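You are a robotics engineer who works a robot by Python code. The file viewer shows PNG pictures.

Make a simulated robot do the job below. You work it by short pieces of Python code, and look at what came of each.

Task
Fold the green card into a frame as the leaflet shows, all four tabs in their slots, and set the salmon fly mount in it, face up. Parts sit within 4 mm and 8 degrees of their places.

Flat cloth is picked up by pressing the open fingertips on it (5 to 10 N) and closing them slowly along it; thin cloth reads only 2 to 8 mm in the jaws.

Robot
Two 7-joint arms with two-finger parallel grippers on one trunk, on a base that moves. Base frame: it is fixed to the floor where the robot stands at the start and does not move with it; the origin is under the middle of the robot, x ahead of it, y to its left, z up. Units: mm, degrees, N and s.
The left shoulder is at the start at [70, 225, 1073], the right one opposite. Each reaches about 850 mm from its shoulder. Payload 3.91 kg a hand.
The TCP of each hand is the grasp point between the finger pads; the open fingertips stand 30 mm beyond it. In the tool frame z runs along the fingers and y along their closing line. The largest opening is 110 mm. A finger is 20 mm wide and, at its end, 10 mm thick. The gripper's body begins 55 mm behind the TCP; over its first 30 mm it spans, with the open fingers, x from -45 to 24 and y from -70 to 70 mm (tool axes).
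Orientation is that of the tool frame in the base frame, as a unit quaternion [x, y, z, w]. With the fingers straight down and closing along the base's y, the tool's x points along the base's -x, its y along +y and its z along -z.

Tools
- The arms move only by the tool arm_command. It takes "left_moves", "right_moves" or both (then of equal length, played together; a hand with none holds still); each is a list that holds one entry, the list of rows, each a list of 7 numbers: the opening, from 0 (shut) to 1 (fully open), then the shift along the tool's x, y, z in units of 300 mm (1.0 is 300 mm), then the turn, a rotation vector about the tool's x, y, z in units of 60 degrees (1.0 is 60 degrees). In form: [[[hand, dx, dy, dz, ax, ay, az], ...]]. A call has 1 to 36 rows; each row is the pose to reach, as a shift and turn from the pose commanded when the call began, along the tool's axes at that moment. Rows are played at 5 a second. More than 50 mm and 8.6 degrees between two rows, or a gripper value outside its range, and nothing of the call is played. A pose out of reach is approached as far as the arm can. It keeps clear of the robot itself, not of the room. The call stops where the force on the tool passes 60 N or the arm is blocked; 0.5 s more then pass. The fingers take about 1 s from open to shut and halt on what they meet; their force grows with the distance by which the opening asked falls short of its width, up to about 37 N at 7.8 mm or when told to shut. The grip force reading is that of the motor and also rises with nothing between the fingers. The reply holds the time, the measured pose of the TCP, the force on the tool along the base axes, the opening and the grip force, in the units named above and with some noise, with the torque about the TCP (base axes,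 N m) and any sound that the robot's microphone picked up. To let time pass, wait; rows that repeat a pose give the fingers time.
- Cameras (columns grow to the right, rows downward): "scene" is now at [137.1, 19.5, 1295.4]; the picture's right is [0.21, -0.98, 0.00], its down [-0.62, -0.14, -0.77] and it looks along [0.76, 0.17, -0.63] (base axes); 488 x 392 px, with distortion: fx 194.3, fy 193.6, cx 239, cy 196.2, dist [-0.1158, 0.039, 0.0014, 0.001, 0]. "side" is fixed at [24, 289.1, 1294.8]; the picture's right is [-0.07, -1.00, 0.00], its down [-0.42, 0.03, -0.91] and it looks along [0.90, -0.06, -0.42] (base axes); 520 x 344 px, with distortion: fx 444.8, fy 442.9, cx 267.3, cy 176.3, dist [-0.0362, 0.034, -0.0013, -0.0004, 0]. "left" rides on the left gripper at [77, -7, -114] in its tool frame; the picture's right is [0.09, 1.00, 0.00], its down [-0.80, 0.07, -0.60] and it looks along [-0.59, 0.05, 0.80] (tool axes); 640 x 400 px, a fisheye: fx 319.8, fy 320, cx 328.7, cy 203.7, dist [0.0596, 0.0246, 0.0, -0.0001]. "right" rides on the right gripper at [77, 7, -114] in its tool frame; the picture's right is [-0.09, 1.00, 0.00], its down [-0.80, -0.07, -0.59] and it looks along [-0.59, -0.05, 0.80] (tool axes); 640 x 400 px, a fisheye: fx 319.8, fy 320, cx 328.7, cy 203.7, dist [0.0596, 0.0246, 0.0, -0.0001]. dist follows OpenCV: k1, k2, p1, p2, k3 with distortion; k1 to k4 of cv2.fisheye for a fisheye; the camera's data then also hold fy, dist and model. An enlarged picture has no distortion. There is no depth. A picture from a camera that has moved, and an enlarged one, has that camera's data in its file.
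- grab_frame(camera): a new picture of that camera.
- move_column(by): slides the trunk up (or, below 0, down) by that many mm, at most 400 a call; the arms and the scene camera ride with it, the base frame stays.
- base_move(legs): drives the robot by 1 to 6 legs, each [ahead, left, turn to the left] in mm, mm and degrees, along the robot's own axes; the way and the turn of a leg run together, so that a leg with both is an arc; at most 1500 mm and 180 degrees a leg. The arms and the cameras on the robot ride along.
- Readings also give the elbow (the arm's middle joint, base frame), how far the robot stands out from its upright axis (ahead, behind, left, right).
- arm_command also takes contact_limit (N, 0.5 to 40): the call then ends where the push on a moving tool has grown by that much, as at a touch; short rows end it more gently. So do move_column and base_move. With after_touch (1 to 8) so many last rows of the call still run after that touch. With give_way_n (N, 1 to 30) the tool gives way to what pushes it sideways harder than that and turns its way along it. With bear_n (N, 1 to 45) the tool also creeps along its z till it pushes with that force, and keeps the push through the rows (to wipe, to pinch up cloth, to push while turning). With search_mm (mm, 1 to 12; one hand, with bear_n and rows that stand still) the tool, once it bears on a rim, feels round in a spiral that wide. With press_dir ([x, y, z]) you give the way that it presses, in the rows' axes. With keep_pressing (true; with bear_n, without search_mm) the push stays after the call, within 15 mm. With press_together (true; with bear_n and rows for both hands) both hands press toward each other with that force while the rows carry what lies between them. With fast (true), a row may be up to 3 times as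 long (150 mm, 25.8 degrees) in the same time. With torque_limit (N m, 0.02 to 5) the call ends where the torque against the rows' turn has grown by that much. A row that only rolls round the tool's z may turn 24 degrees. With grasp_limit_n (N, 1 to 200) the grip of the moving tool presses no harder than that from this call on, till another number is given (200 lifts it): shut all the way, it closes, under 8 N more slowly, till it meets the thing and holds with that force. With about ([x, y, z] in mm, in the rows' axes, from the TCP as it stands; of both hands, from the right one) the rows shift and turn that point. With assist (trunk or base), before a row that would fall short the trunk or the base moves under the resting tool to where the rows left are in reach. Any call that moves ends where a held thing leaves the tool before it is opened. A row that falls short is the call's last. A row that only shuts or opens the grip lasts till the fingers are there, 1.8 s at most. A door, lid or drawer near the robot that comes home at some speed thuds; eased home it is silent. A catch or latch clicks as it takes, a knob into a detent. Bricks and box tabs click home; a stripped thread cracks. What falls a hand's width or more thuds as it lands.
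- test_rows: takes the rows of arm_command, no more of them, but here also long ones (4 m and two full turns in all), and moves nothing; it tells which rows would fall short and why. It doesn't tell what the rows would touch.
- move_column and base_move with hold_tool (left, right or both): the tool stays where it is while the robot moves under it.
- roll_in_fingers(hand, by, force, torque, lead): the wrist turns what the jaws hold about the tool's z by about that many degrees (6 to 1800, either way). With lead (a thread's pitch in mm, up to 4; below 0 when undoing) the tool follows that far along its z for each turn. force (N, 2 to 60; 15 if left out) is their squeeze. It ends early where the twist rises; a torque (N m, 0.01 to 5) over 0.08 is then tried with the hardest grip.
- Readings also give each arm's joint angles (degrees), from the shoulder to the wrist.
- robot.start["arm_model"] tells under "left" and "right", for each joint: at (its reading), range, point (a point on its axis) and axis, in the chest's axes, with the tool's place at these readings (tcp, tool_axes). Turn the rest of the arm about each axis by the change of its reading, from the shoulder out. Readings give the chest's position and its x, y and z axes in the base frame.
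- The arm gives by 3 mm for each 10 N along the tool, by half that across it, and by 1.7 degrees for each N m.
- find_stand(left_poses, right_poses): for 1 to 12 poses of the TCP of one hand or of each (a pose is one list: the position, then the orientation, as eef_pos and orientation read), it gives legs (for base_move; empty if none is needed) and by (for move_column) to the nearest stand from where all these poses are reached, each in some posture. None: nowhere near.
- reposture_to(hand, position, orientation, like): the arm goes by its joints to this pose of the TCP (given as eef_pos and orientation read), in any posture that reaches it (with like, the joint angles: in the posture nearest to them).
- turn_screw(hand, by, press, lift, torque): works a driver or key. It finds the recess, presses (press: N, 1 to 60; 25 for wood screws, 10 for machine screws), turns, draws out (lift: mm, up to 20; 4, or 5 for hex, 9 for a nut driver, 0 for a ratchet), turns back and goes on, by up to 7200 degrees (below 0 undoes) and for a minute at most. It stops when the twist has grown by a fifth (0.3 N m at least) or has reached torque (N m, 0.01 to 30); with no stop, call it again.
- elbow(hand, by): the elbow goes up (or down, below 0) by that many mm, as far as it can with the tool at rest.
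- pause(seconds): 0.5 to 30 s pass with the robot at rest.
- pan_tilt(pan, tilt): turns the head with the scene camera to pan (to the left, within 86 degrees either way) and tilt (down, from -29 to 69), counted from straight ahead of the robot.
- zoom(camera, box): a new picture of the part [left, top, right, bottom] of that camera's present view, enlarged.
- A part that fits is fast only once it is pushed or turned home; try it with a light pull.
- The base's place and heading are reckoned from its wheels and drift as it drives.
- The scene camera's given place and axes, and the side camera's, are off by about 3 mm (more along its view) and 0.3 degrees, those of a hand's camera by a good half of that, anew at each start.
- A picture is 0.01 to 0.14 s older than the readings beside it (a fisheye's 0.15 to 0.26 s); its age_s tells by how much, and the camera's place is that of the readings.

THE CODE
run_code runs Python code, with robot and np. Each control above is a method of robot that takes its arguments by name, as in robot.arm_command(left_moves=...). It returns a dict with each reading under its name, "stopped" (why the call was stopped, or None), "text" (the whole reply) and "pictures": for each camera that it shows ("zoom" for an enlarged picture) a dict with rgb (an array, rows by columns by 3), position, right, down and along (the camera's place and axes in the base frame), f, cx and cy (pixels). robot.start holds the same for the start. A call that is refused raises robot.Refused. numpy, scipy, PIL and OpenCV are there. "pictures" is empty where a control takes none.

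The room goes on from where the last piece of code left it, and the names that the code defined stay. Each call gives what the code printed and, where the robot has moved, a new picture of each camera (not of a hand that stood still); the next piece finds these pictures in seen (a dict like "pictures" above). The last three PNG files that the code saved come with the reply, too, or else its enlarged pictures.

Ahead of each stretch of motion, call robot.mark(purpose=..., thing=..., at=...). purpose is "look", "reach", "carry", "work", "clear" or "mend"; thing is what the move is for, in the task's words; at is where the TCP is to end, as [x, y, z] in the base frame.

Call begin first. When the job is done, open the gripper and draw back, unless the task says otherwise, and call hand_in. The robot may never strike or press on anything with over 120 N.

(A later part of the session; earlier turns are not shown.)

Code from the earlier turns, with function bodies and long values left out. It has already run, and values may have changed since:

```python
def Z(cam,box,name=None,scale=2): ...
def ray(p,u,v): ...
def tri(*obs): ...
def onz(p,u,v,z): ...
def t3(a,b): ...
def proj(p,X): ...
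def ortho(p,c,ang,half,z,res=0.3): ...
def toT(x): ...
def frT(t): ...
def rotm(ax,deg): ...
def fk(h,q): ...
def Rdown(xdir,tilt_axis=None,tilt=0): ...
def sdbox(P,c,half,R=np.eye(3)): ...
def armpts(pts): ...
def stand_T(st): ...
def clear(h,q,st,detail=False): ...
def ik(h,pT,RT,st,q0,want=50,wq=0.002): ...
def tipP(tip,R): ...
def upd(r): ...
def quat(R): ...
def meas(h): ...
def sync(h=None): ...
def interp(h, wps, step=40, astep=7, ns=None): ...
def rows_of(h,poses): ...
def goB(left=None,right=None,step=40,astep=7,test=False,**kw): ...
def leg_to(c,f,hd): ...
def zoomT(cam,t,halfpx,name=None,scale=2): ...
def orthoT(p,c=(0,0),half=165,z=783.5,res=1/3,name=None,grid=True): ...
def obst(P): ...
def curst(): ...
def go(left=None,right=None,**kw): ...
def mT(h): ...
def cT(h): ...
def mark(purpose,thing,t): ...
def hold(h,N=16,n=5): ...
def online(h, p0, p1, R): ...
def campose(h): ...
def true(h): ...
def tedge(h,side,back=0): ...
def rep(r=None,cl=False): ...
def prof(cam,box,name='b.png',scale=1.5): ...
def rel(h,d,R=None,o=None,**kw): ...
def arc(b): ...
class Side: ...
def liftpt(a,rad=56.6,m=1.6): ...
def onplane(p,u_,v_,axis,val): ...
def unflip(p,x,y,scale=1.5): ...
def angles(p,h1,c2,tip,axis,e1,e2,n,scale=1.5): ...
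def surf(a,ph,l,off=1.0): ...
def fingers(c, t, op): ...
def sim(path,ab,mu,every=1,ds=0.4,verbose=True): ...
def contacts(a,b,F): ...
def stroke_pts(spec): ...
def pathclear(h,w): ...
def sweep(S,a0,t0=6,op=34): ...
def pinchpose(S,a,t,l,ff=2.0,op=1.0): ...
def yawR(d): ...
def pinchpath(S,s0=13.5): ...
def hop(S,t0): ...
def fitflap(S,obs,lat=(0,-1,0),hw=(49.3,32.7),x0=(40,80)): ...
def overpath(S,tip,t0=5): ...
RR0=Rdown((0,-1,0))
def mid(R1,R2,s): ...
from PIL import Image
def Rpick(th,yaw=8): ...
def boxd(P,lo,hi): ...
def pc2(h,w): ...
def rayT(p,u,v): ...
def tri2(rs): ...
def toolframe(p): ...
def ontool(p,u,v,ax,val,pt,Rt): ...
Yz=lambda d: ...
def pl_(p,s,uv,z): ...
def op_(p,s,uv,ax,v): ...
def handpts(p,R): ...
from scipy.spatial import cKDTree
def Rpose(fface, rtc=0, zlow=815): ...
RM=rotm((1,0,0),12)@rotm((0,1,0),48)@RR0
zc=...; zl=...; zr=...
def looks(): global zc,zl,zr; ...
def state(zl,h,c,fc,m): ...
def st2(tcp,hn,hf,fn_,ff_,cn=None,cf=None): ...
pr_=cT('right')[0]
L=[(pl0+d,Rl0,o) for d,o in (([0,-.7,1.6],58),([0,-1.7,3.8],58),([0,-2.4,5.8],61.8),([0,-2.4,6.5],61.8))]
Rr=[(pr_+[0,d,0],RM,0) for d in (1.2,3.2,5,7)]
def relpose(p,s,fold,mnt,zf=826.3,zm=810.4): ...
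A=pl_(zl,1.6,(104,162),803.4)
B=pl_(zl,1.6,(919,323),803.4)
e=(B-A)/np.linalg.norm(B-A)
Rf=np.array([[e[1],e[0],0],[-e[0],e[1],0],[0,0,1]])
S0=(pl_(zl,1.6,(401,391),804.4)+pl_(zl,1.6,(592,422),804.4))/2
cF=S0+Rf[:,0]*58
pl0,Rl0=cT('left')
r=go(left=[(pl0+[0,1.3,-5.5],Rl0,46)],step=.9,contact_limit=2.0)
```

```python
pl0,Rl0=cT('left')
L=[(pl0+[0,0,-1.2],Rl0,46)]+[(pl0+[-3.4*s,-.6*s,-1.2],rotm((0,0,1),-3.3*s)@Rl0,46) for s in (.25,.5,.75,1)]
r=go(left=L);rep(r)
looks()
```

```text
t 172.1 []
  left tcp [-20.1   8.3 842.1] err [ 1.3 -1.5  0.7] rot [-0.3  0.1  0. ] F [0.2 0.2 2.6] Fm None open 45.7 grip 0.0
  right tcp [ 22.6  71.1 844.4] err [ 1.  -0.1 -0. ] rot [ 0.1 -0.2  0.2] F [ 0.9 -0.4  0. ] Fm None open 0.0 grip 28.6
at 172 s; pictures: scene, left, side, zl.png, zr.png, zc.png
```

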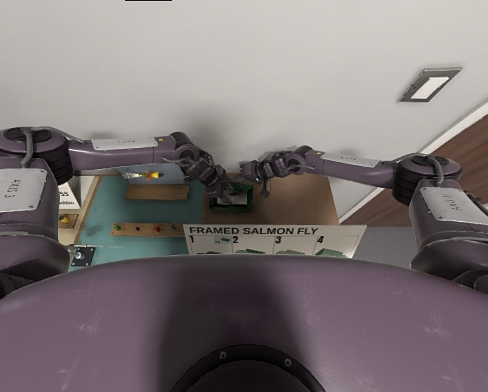

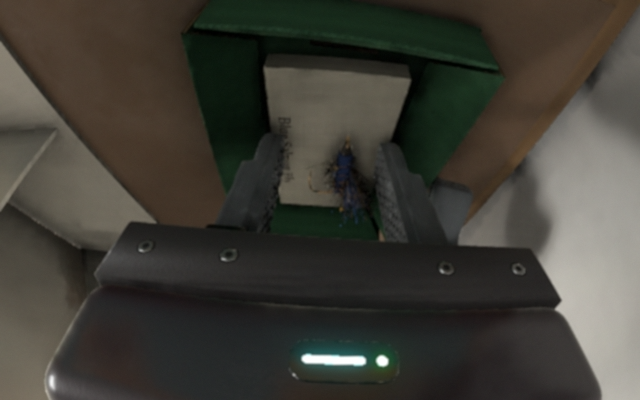

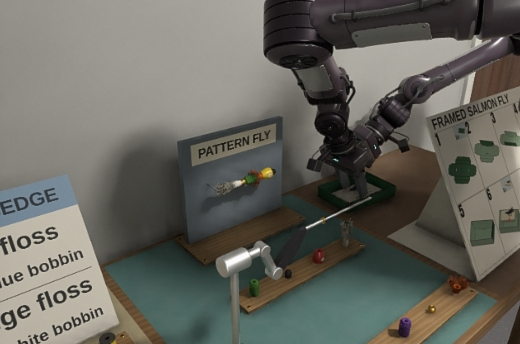

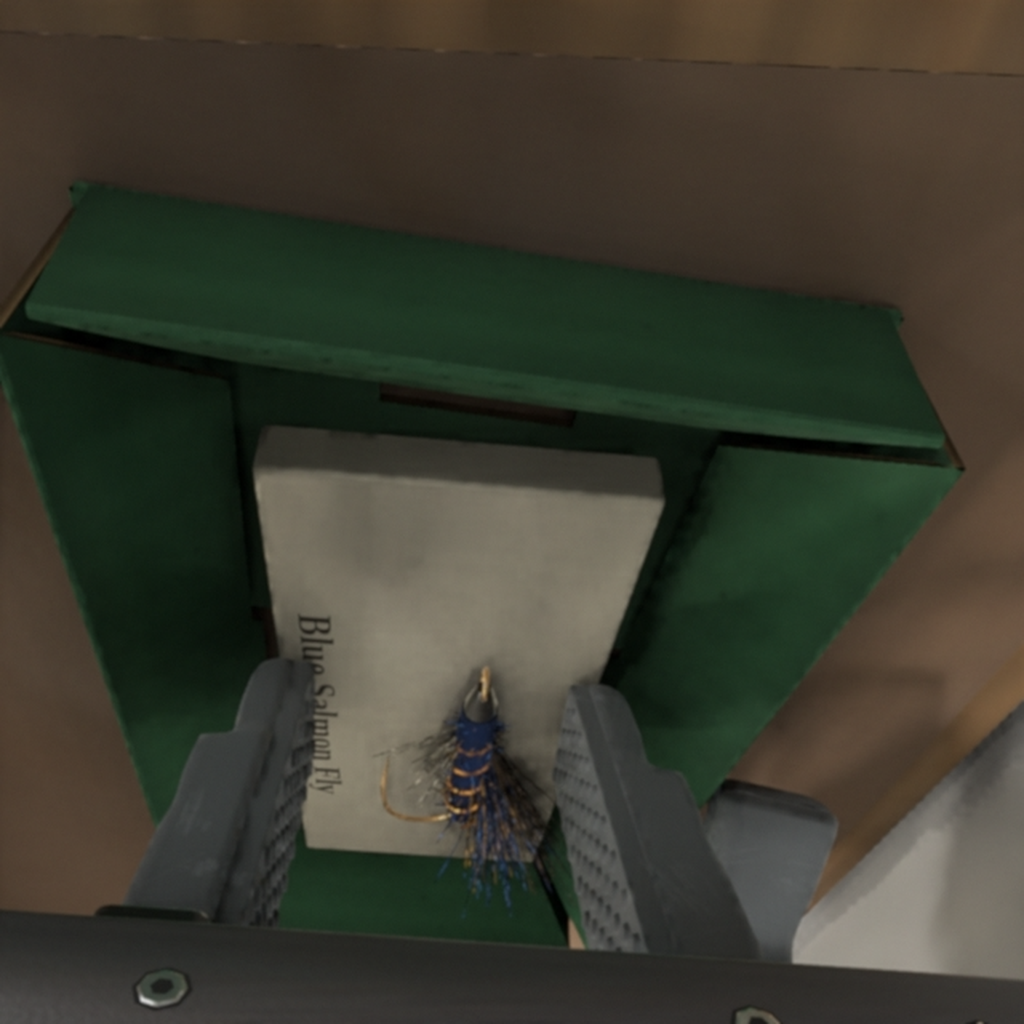

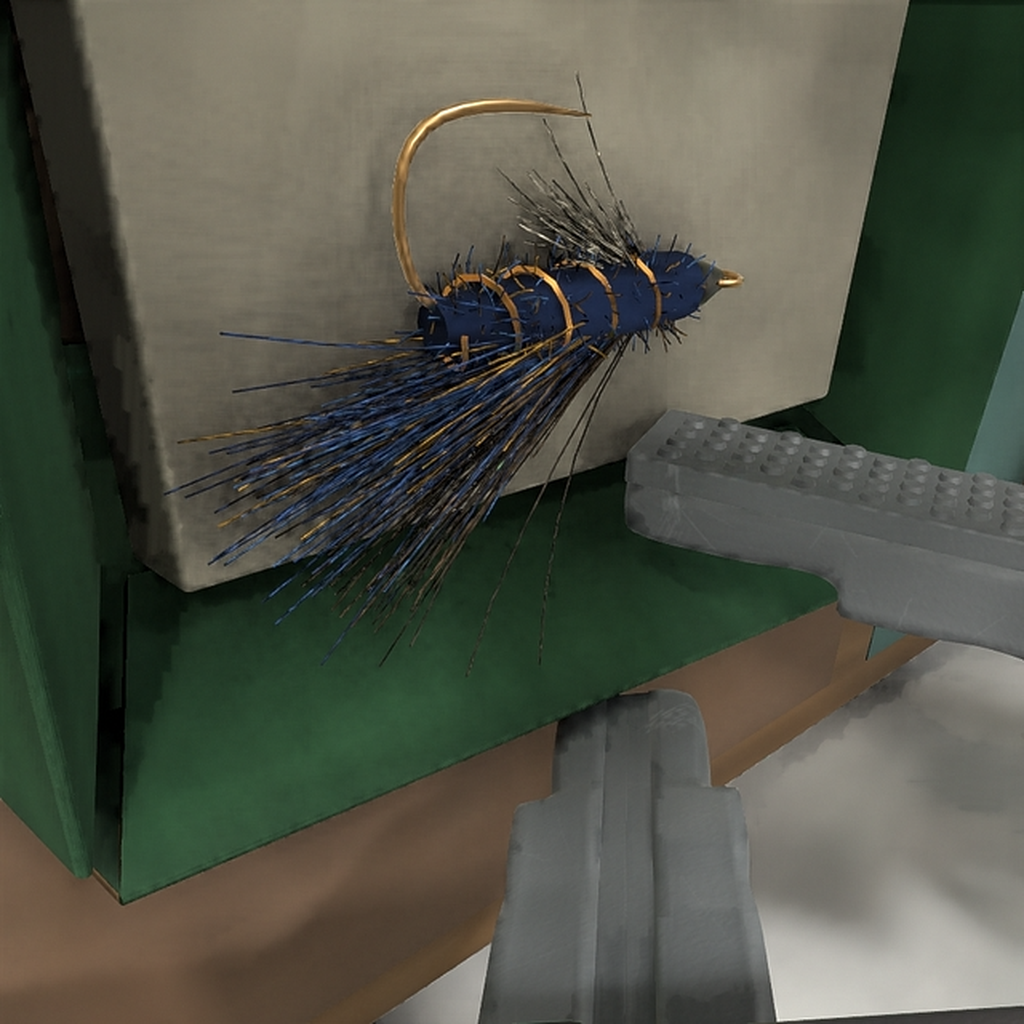

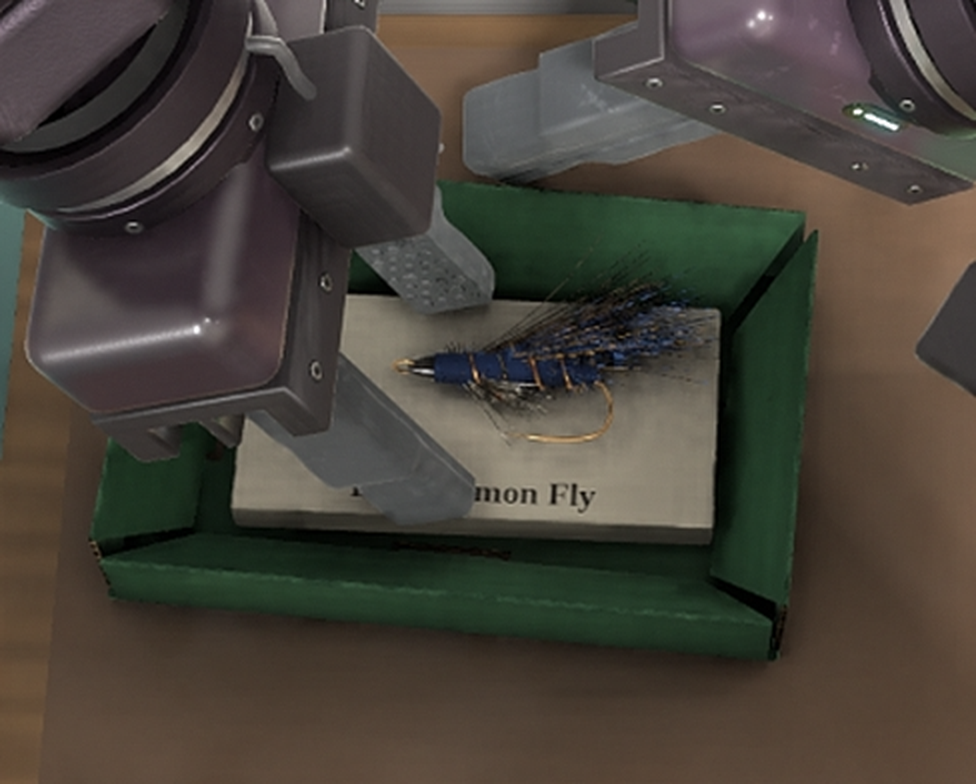

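```python
fa=pl_(zr,1.6,(123,903),826.5);fb=pl_(zr,1.6,(830,606),826.5);print(fa,fb)
ff=np.interp(16,[fb[0],fa[0]],[fb[1],fa[1]])-.7;print(ff)
RM2=rotm((1,0,0),3)@rotm((0,1,0),48)@RR0
cs=np.array([[0,sy,30] for sy in(-10,10)])@RM2.T;lo=cs[np.argmin(cs[:,2])]
PH=np.array([16,ff,827.])-lo
tl=cKDTree(handpts(*true('left')));pr_=cT('right')[0]
wr=[(pr_+[3,0,12],mid(RM,RM2,.15),0),((pr_+PH)/2+[0,0,13],mid(RM,RM2,.6),0),(PH+[0,0,4],RM2,0)]
ok=True
for p,R,o in wr+[(PH-[0,0,4],RM2,0)]:
    H=handpts(np.array(p),R);d=tl.query(H)[0].min();print(p,d.round(1),H[:,1].max().round(1));ok&=d>10 and H[:,1].max()<130
pc2('right',wr)
if ok and 52<ff<61:
    mark('mend','green card frame',PH)
    r=go(right=wr,step=10)
    r=go(right=[(PH-[0,0,7],RM2,0)],step=1.3,contact_limit=3.5);rep(r)
    looks()
```

```text
[ 76.1  54.3 826.5] [-47.3  67.  826.5]
59.791062977444724
[ 24.6  71.2 856.5] 23.2 117.1
[ 26.6  64.8 862.5] 28.6 113.2
[ 31.6  58.4 858.5] 32.4 108.8
[ 31.6  58.4 850.5] 29.0 108.8
[ 25.  71. 856.] 0.0 [  67.   32. -103.   79.  -22.   14.  131.] {'leaf': 75, 'wedge': 121, 'pat': 270, 'wall': 39, 'vise': 440, 'recipe': 692, 'tuft': 320}
[ 27.  65. 862.] 0.0 [  68.   32. -102.   80.  -25.   17.  134.] {'leaf': 80, 'wedge': 128, 'pat': 272, 'wall': 39, 'vise': 442, 'recipe': 694, 'tuft': 322}
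[ 32.  58. 858.] 0.0 [  68.   32. -102.   79.  -27.   19.  136.] {'leaf': 80, 'wedge': 128, 'pat': 277, 'wall': 37, 'vise': 445, 'recipe': 699, 'tuft': 326}
t 175.2 ["stopped in row 7 (right hand): the force on the tool changed by as much as was asked; the commanded pose now lies on the row's line, as far along as the tool got"]
  left tcp [-20.    8.3 842.1] err [ 1.4 -1.5  0.7] rot [-0.3  0.2  0. ] F [ 0.1 -0.2  1.5] Fm None open 45.7 grip 0.0
  right tcp [ 34.1  56.7 854. ] err [ 2.5 -1.2 -1.3] rot [-0.1  0.2  0.1] F [0.5 0.  0.6] Fm None open 0.0 grip 27.7
at 175 s; pictures: scene, right, side, zl.png, zr.png, zc.png
```

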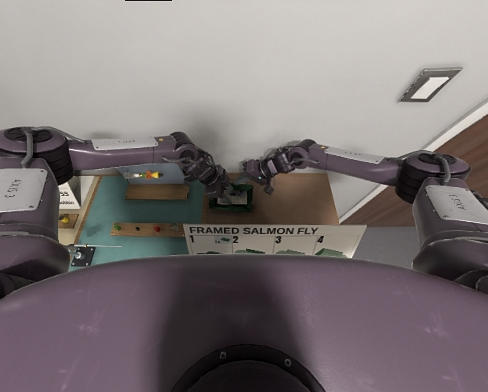

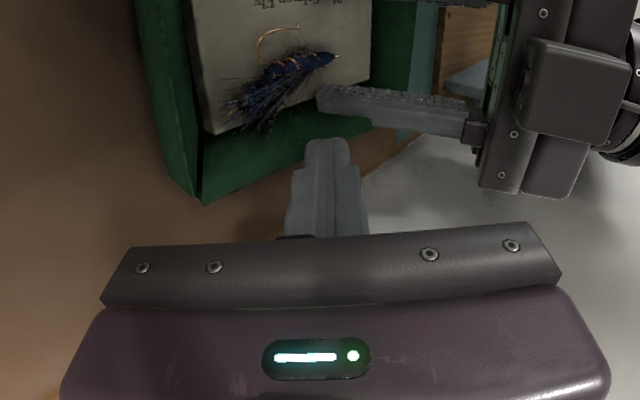

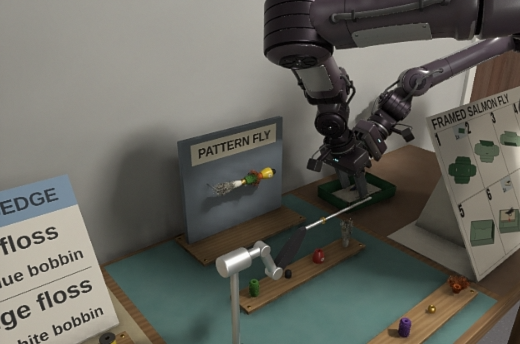

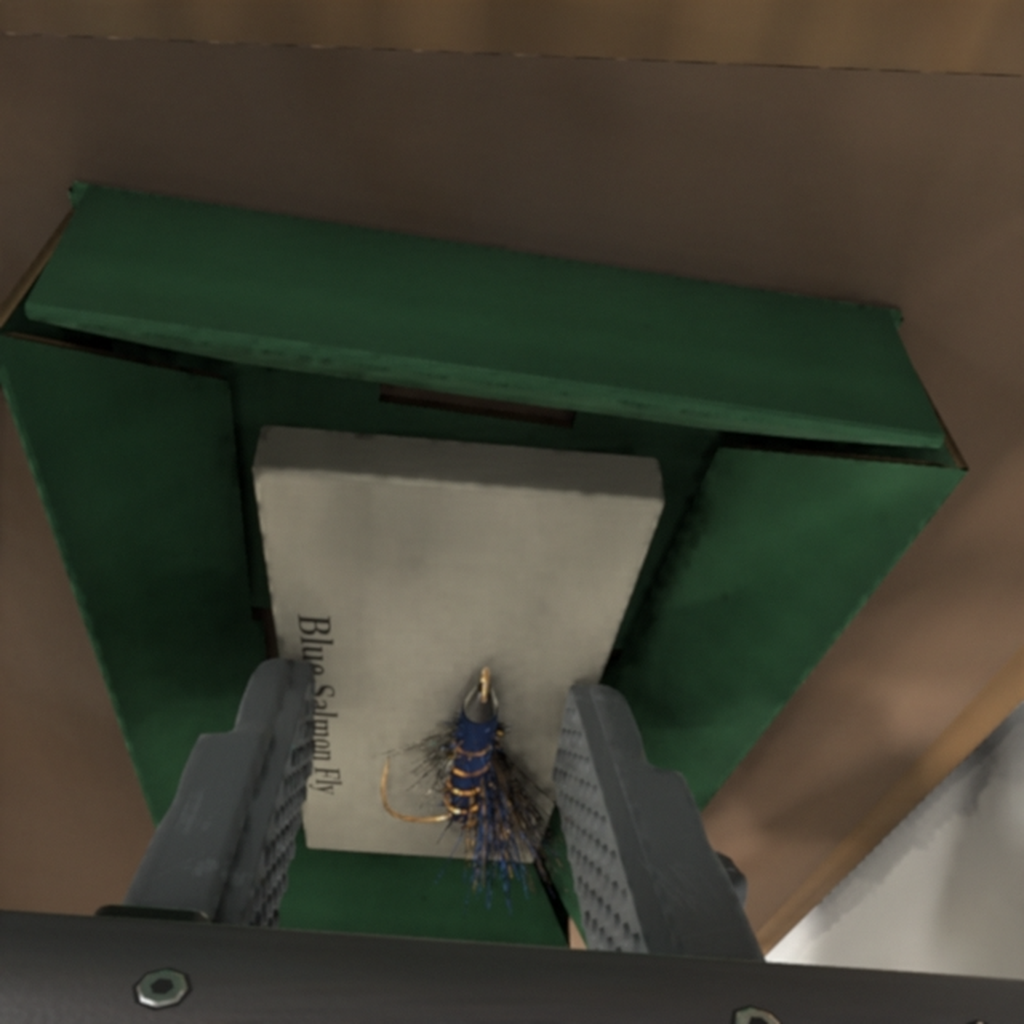

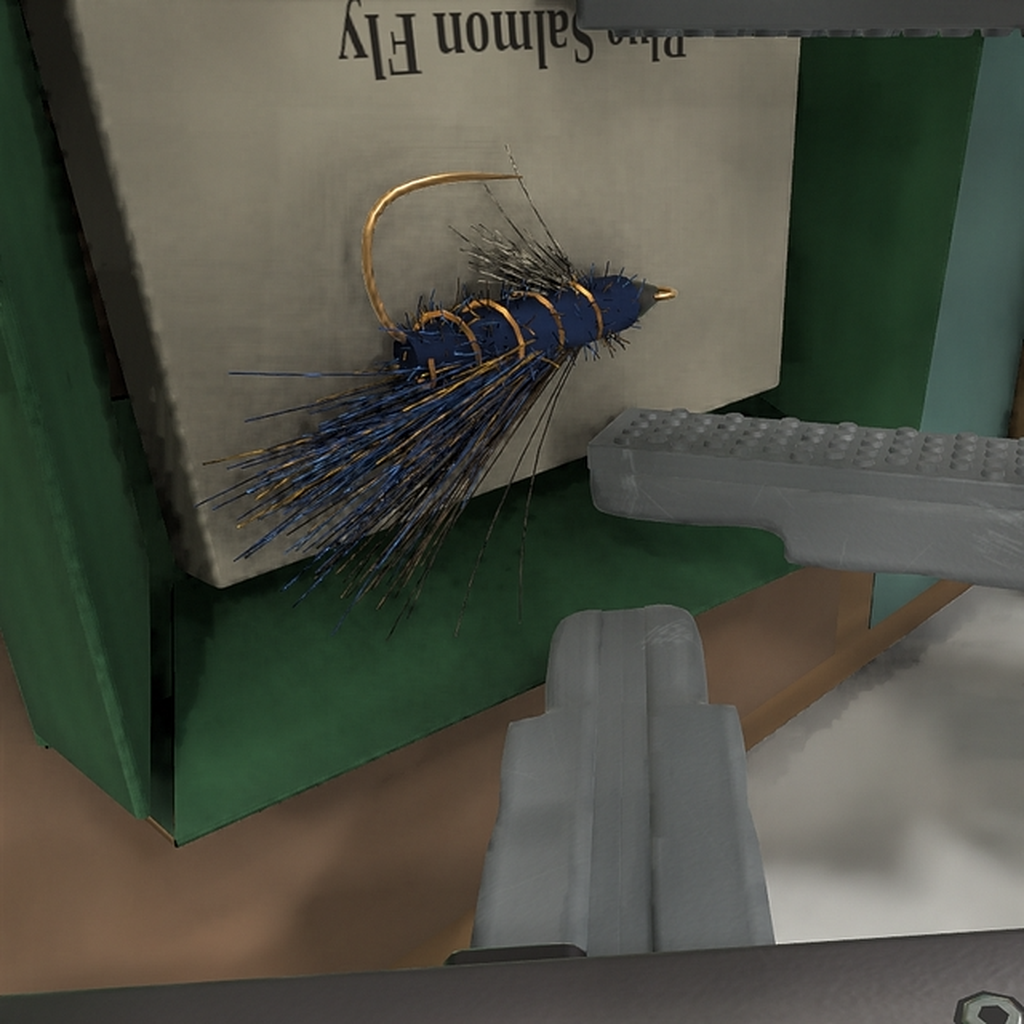

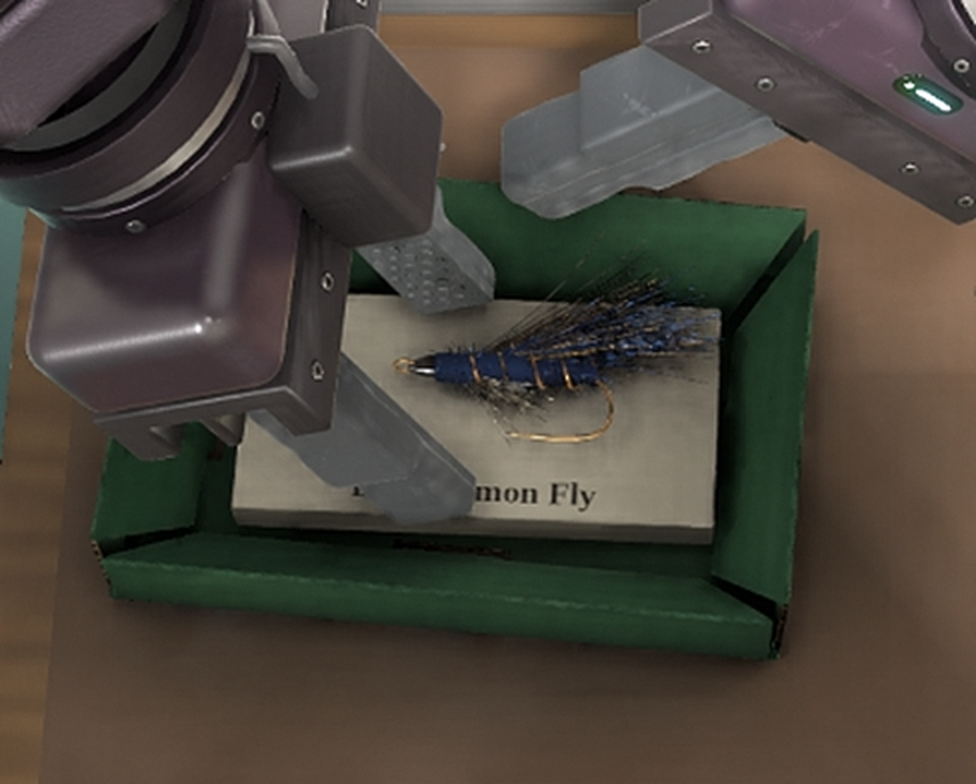

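```python
pr_,Rr_=cT('right');pl0,Rl0=cT('left')
mark('mend','salmon fly mount',pl0+[-3.3,-.4,0])
prh=pr_+[0,-.6,-1.7]
L=[(pl0,Rl0,46),(pl0+[0,0,-.2],Rl0,46)]+[(pl0+[-3.3*s,-.4*s,-.3],rotm((0,0,1),-3.3*s)@Rl0,46) for s in (.25,.5,.75,1)]
Rr=[((pr_+prh)/2,Rr_,0)]+[(prh,Rr_,0)]*5
r=go(left=L,right=Rr);rep(r)
looks()
```

```text
t 176.7 []
  left tcp [-24.3  10.  842.8] err [0.4 0.6 1.7] rot [-0.5 -0.   0.3] F [-0.3 -0.1  0.2] Fm None open 45.7 grip 0.0
  right tcp [ 31.9  56.9 853.5] err [ 0.4 -0.4 -0.1] rot [-0.   0.3  0. ] F [0.2 1.2 2.9] Fm None open 0.0 grip 28.2
at 177 s; pictures: scene, left, side, zl.png, zr.png, zc.png
```

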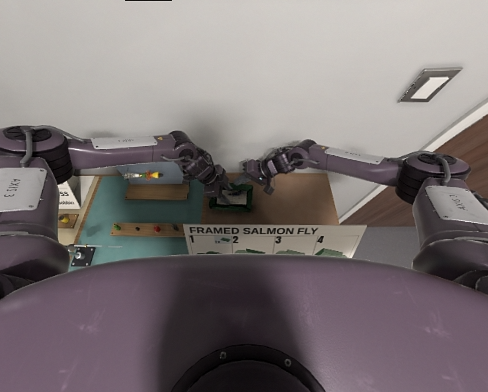

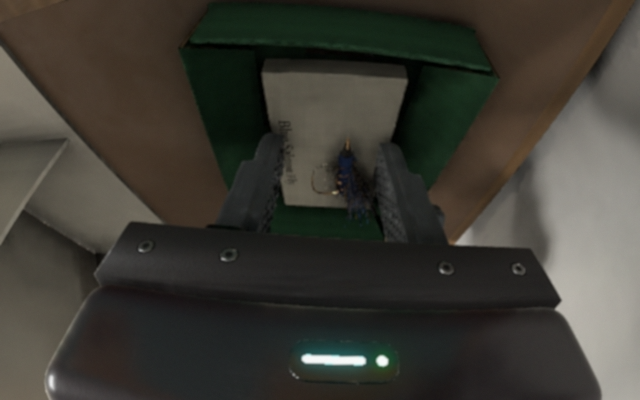

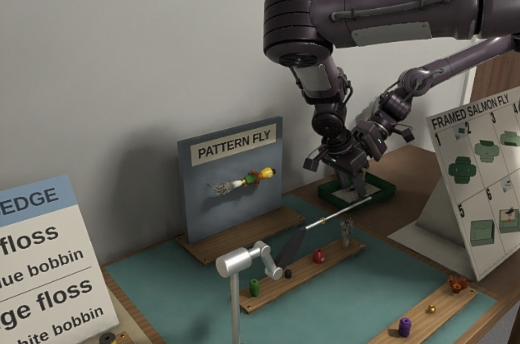

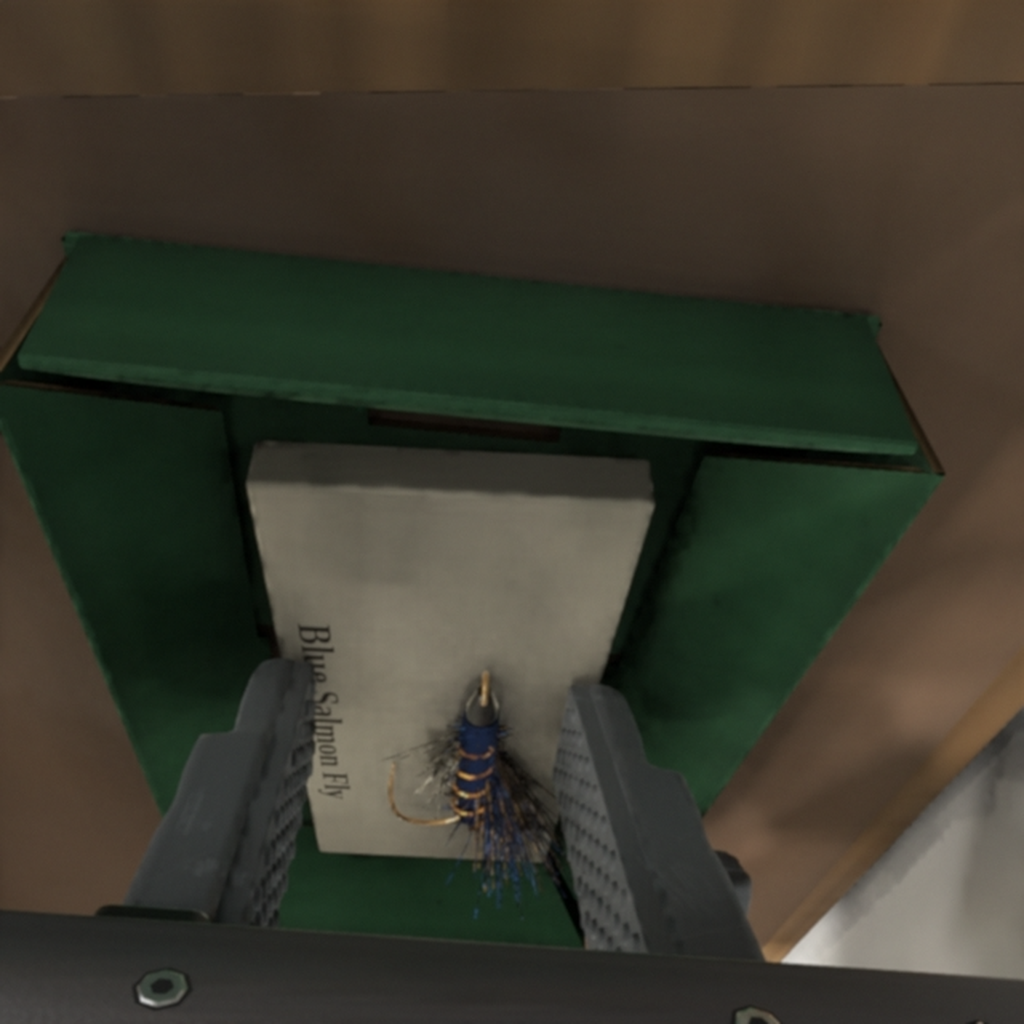

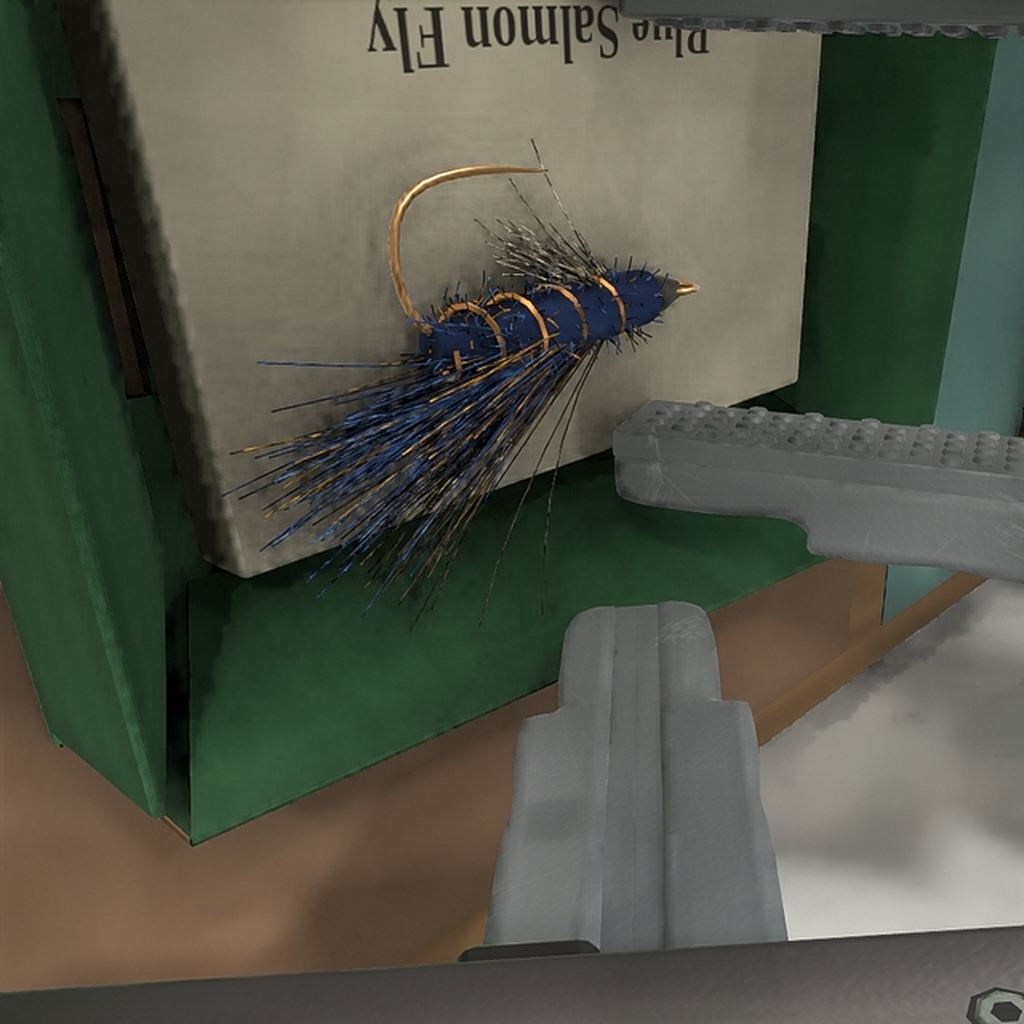

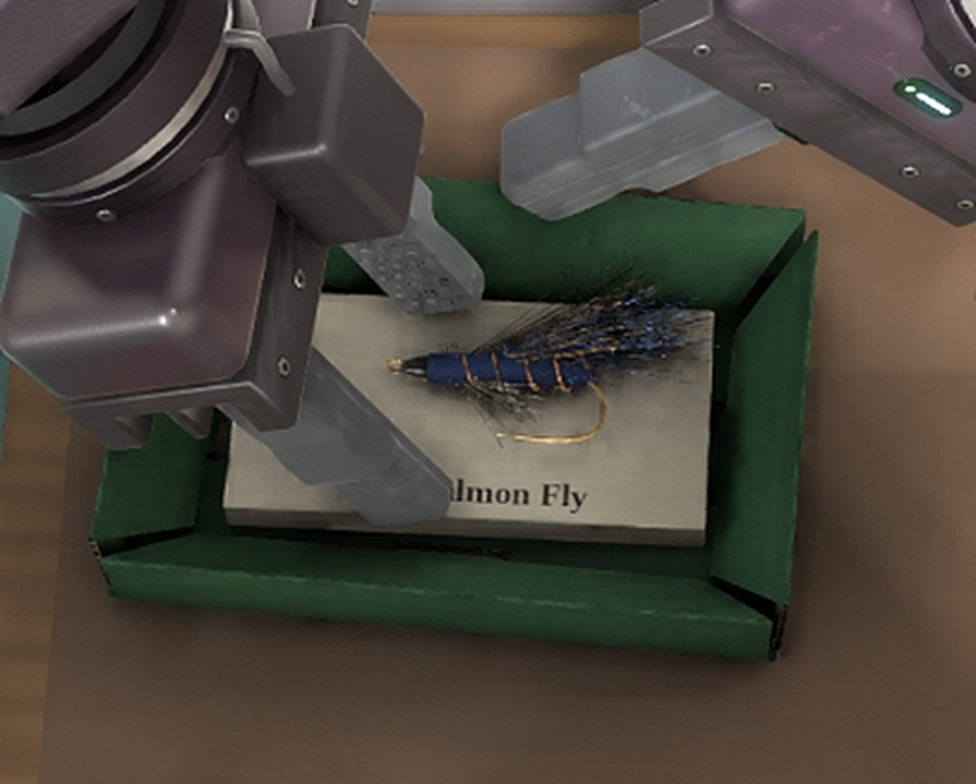

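```python
relpose(zc,2,[(105,557),(775,619),(804,211)],[(224,506),(706,528),(715,311)])
def relL(hn,hf,s0,s1,mb,mt):
    A=pl_(zl,1.6,hn,803.4);B=pl_(zl,1.6,hf,803.4);e=(B-A)/np.linalg.norm(B-A);Rf=np.array([[e[1],e[0],0],[-e[0],e[1],0],[0,0,1]]);print(np.linalg.norm(B-A),np.degrees(np.arctan2(-e[0],e[1])))
    S0=(pl_(zl,1.6,s0,804.4)+pl_(zl,1.6,s1,804.4))/2;cF=S0+Rf[:,0]*58
    for uv in mb: print('bottom',(pl_(zl,1.6,uv,804.4)-cF)@Rf)
    for uv in mt: print('top',(pl_(zl,1.6,uv,813.4)-cF)@Rf)
relL((63,238),(880,321),(369,423),(558,441),[(255,444),(650,460)],[(247,481),(655,503),(320,852),(545,863)])
```

```text
frame [  4.4   8.3 826.3] -5.6 151.1 106.5 mount [  5.9   9.3 810.4] -2.7 112.1 57.8 rel [  1.4   1.2 -15.9]
101.36697583485028 -5.877935198036367
bottom [-52.9 -30.4   0. ]
bottom [-56.3  27.6   0. ]
top [-53.7 -30.2   9. ]
top [-56.1  27.7   9. ]
top [ 57.4 -24.9   9. ]
top [54.7 33.1  9. ]
at 177 s; pictures: none, as the robot has not moved
```

```python
pr_,Rr_=cT('right');pl0,Rl0=cT('left')
EL=np.array([-70,-5,945.]);ER=np.array([160,20,945.])
L=[(pl0+[0,0,5],Rl0,46),(pl0+[0,0,14],Rl0,46),(pl0+[-8,0,42],Rl0,46),(EL,Rl0,90)]
Rr=[(pr_+[0,0,1.5],Rr_,0),(pr_+[0,0,8],Rr_,0),(pr_+[18,-4,34],Rr_,0),(ER,mid(Rr_,RR0,.6),90)]
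pc2('left',L);pc2('right',Rr)
for (a,Ra,_),(b,Rb,_) in zip(L,Rr): print(cKDTree(handpts(a,Ra)).query(handpts(b,Rb))[0].min().round(1))
mark('clear','green card frame with the salmon fly mount',EL)
r=go(left=L,right=Rr,step=30);rep(r,True)
zl=zoomT('left',(-5,7,810),130,'zl.png',1.6)
zr=zoomT('right',(-5,7,810),120,'zr.png',1.6)
zc=zoomT('scene',(4,8,810),30,'zc.png',2)
```

```text
[-25.   9. 846.] 0.0 [  80.   33. -113.   89.  -42.    9.   50.] {'leaf': 144, 'wedge': 149, 'pat': 42, 'wall': 70, 'vise': 167, 'recipe': 308, 'tuft': 147}
[-25.   9. 855.] 0.0 [  81.   33. -113.   90.  -43.    9.   50.] {'leaf': 146, 'wedge': 149, 'pat': 46, 'wall': 70, 'vise': 172, 'recipe': 309, 'tuft': 151}
[-33.   9. 883.] 0.0 [  84.   36. -112.   94.  -46.   10.   51.] {'leaf': 157, 'wedge': 151, 'pat': 46, 'wall': 70, 'vise': 184, 'recipe': 310, 'tuft': 162}
[-70.  -5. 945.] 0.0 [  91.   46. -110.  105.  -52.   12.   52.] {'leaf': 151, 'wedge': 160, 'pat': 53, 'wall': 85, 'vise': 208, 'recipe': 316, 'tuft': 184}
[ 32.  57. 855.] 0.0 [  67.   32. -101.   79.  -28.   18.  135.] {'leaf': 77, 'wedge': 126, 'pat': 276, 'wall': 39, 'vise': 444, 'recipe': 698, 'tuft': 324}
[ 32.  57. 862.] 0.0 [  68.   33. -101.   80.  -28.   18.  135.] {'leaf': 80, 'wedge': 129, 'pat': 276, 'wall': 39, 'vise': 444, 'recipe': 698, 'tuft': 325}
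[ 50.  53. 888.] 0.0 [  70.   38. -100.   85.  -30.   18.  136.] {'leaf': 92, 'wedge': 143, 'pat': 294, 'wall': 43, 'vise': 457, 'recipe': 716, 'tuft': 345}
[160.  20. 945.] 0.0 [  92.   45. -109.  102.  -56.    8.  147.] {'leaf': 161, 'wedge': 166, 'pat': 355, 'wall': 73, 'vise': 494, 'recipe': 773, 'tuft': 414}
31.6
30.8
56.0
162.0
t 179.5 []
  left tcp [-67.   -5.4 945.6] err [ 3.  -0.4  0.6] rot [-0.3  0.2  0.1] F [-0.8 -0.1  1.1] Fm None open 89.8 grip 0.1
      [92.2, 46.1, -109.6, 105.3, -52.4, 11.9, 53.3] {'leaf': 150, 'wedge': 161, 'pat': 59, 'wall': 85, 'vise': 210, 'recipe': 319, 'tuft': 190}
  right tcp [162.7  17.  943.9] err [ 2.7 -3.  -1.1] rot [-0.4  0.1  0.3] F [ 0.8 -1.3 -0.5] Fm None open 90.5 grip 0.1
      [88.7, 46.6, -103.9, 102.4, -59.4, 6.0, 145.0] {'leaf': 157, 'wedge': 165, 'pat': 360, 'wall': 74, 'vise': 497, 'recipe': 777, 'tuft': 417}
at 180 s; pictures: scene, right, left, side, zl.png, zr.png, zc.png
```

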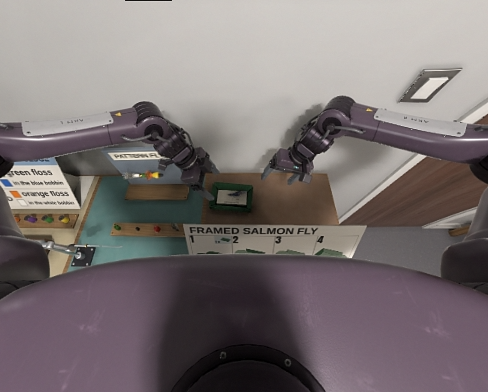

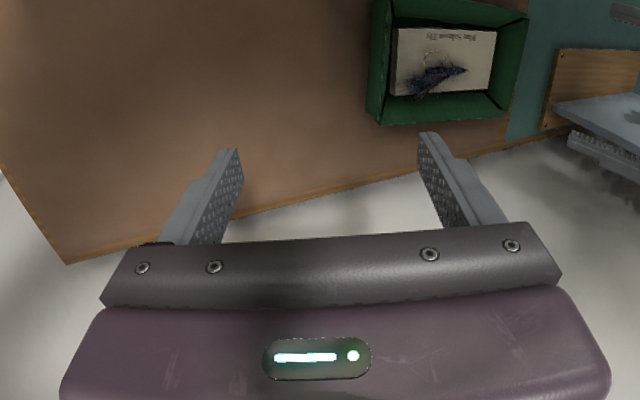

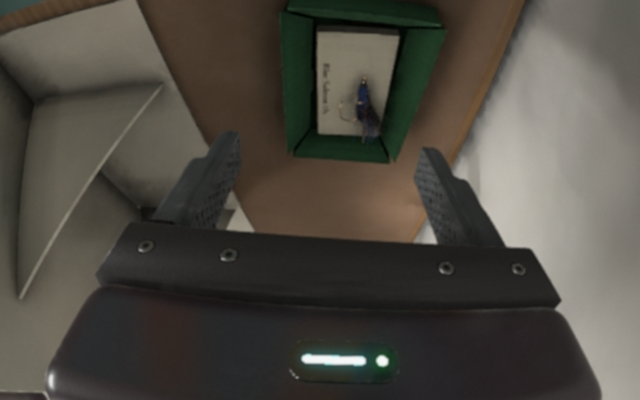

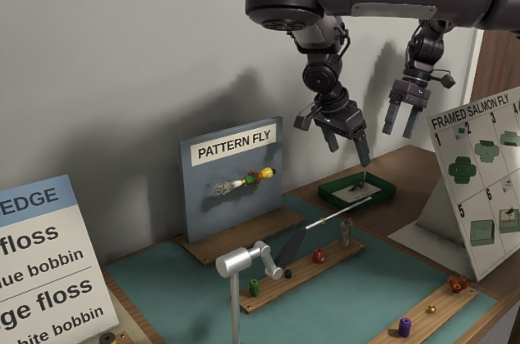

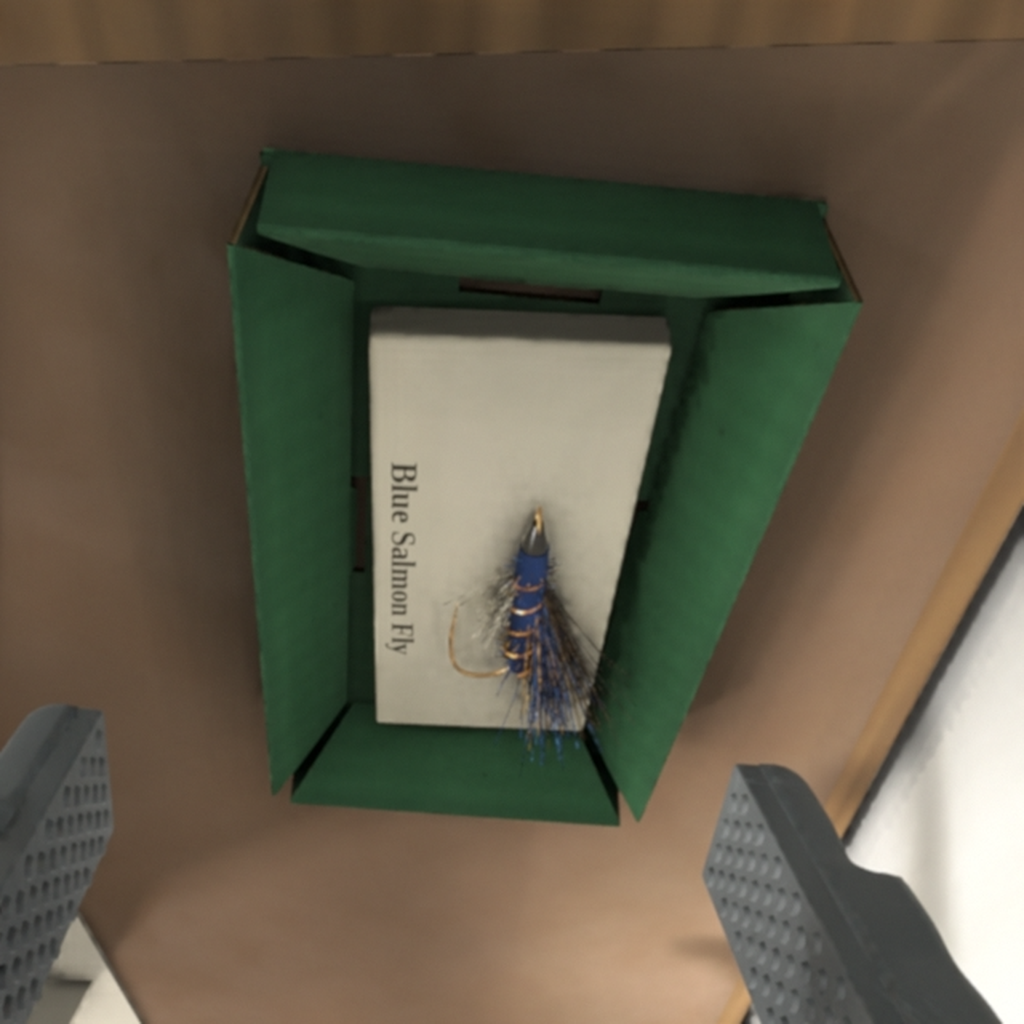

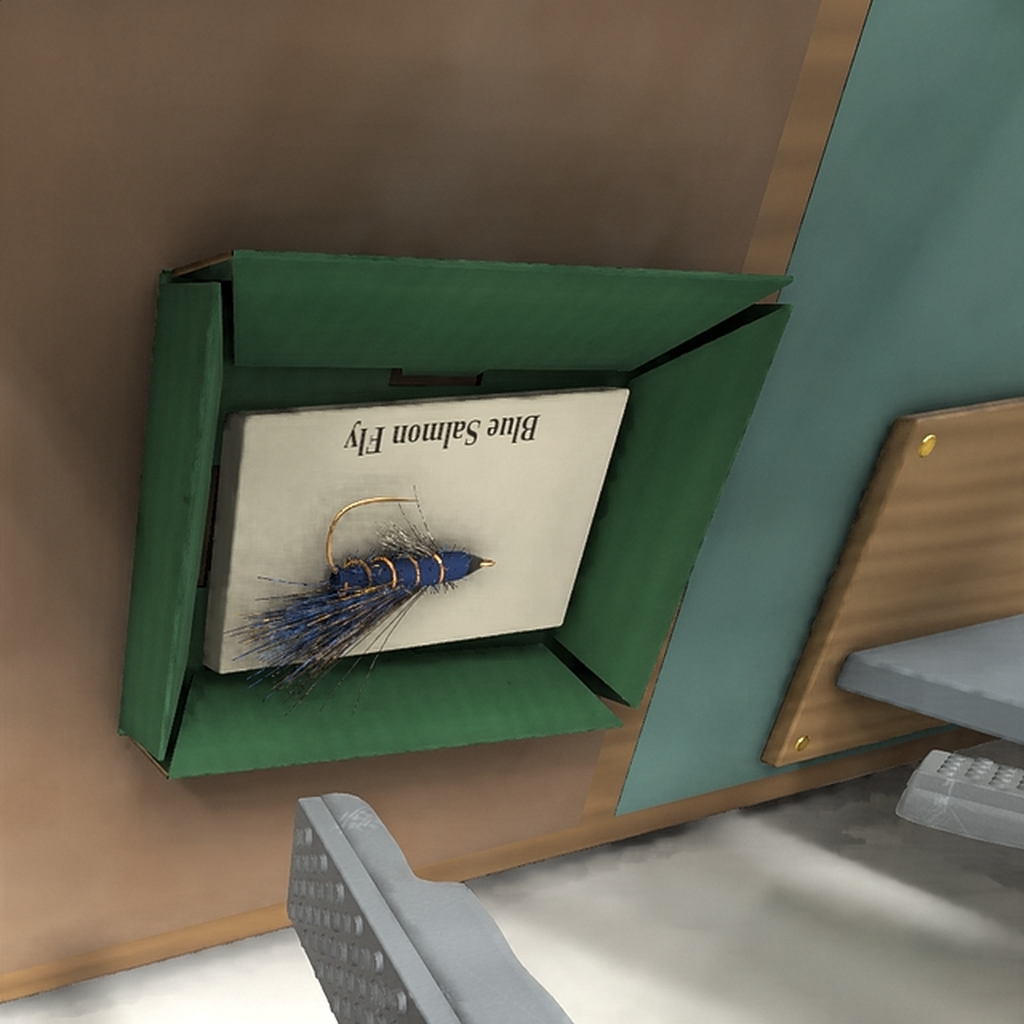

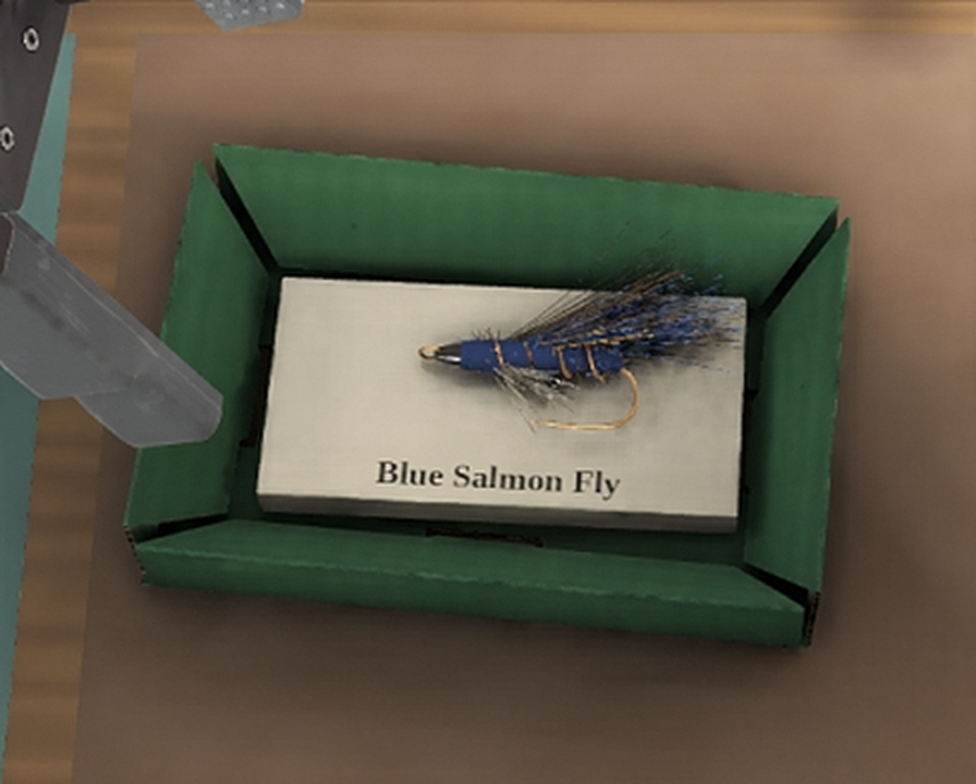

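```python
relpose(zc,2,[(136,544),(806,606),(837,198)],[(257,494),(738,517),(746,298)])
A=pl_(zl,1.6,(261,152),803.4);B=pl_(zl,1.6,(828,205),803.4);e=(B-A);W=np.linalg.norm(e);e/=W;Rf=np.array([[e[1],e[0],0],[-e[0],e[1],0],[0,0,1]])
f_=lambda uv,O,x:ontool(zl,uv[0]/1.6,uv[1]/1.6,0,x,O,Rf)[1:]
print(W,'near flap',f_((354,282),A,18.5),'fold',f_((228,245),A,1.5),'far flap',f_((709,312),B,18.5),'fold',f_((862,302),B,1.5))
za=zl
r=robot.pause(seconds=3);print([l for l in r['text'].split('\n') if 'heard' in l])
zl=zoomT('left',(-5,7,810),130,'zl.png',1.6)
z2=zoomT('left',(-5,41,804),35,None)
im=np.clip((z2['rgb']/255.)**0.6*280,0,255).astype(np.uint8);Image.fromarray(im).resize((900,900),Image.LANCZOS).save('z2.png')
zs=Z('side',[400,90,520,290],'zs.png',2)
```

```text
frame [  4.1   7.6 826.3] -5.6 151.4 106.8 mount [  5.6   8.5 810.4] -2.9 112.1 58.4 rel [  1.4   1.  -15.9]
101.74051864029198 near flap [17.1  4.2] fold [-2.6 27.1] far flap [-16.2   3.6] fold [ 2.5 27.1]
[]
at 183 s; pictures: scene, side, zl.png, z2.png, zs.png
```

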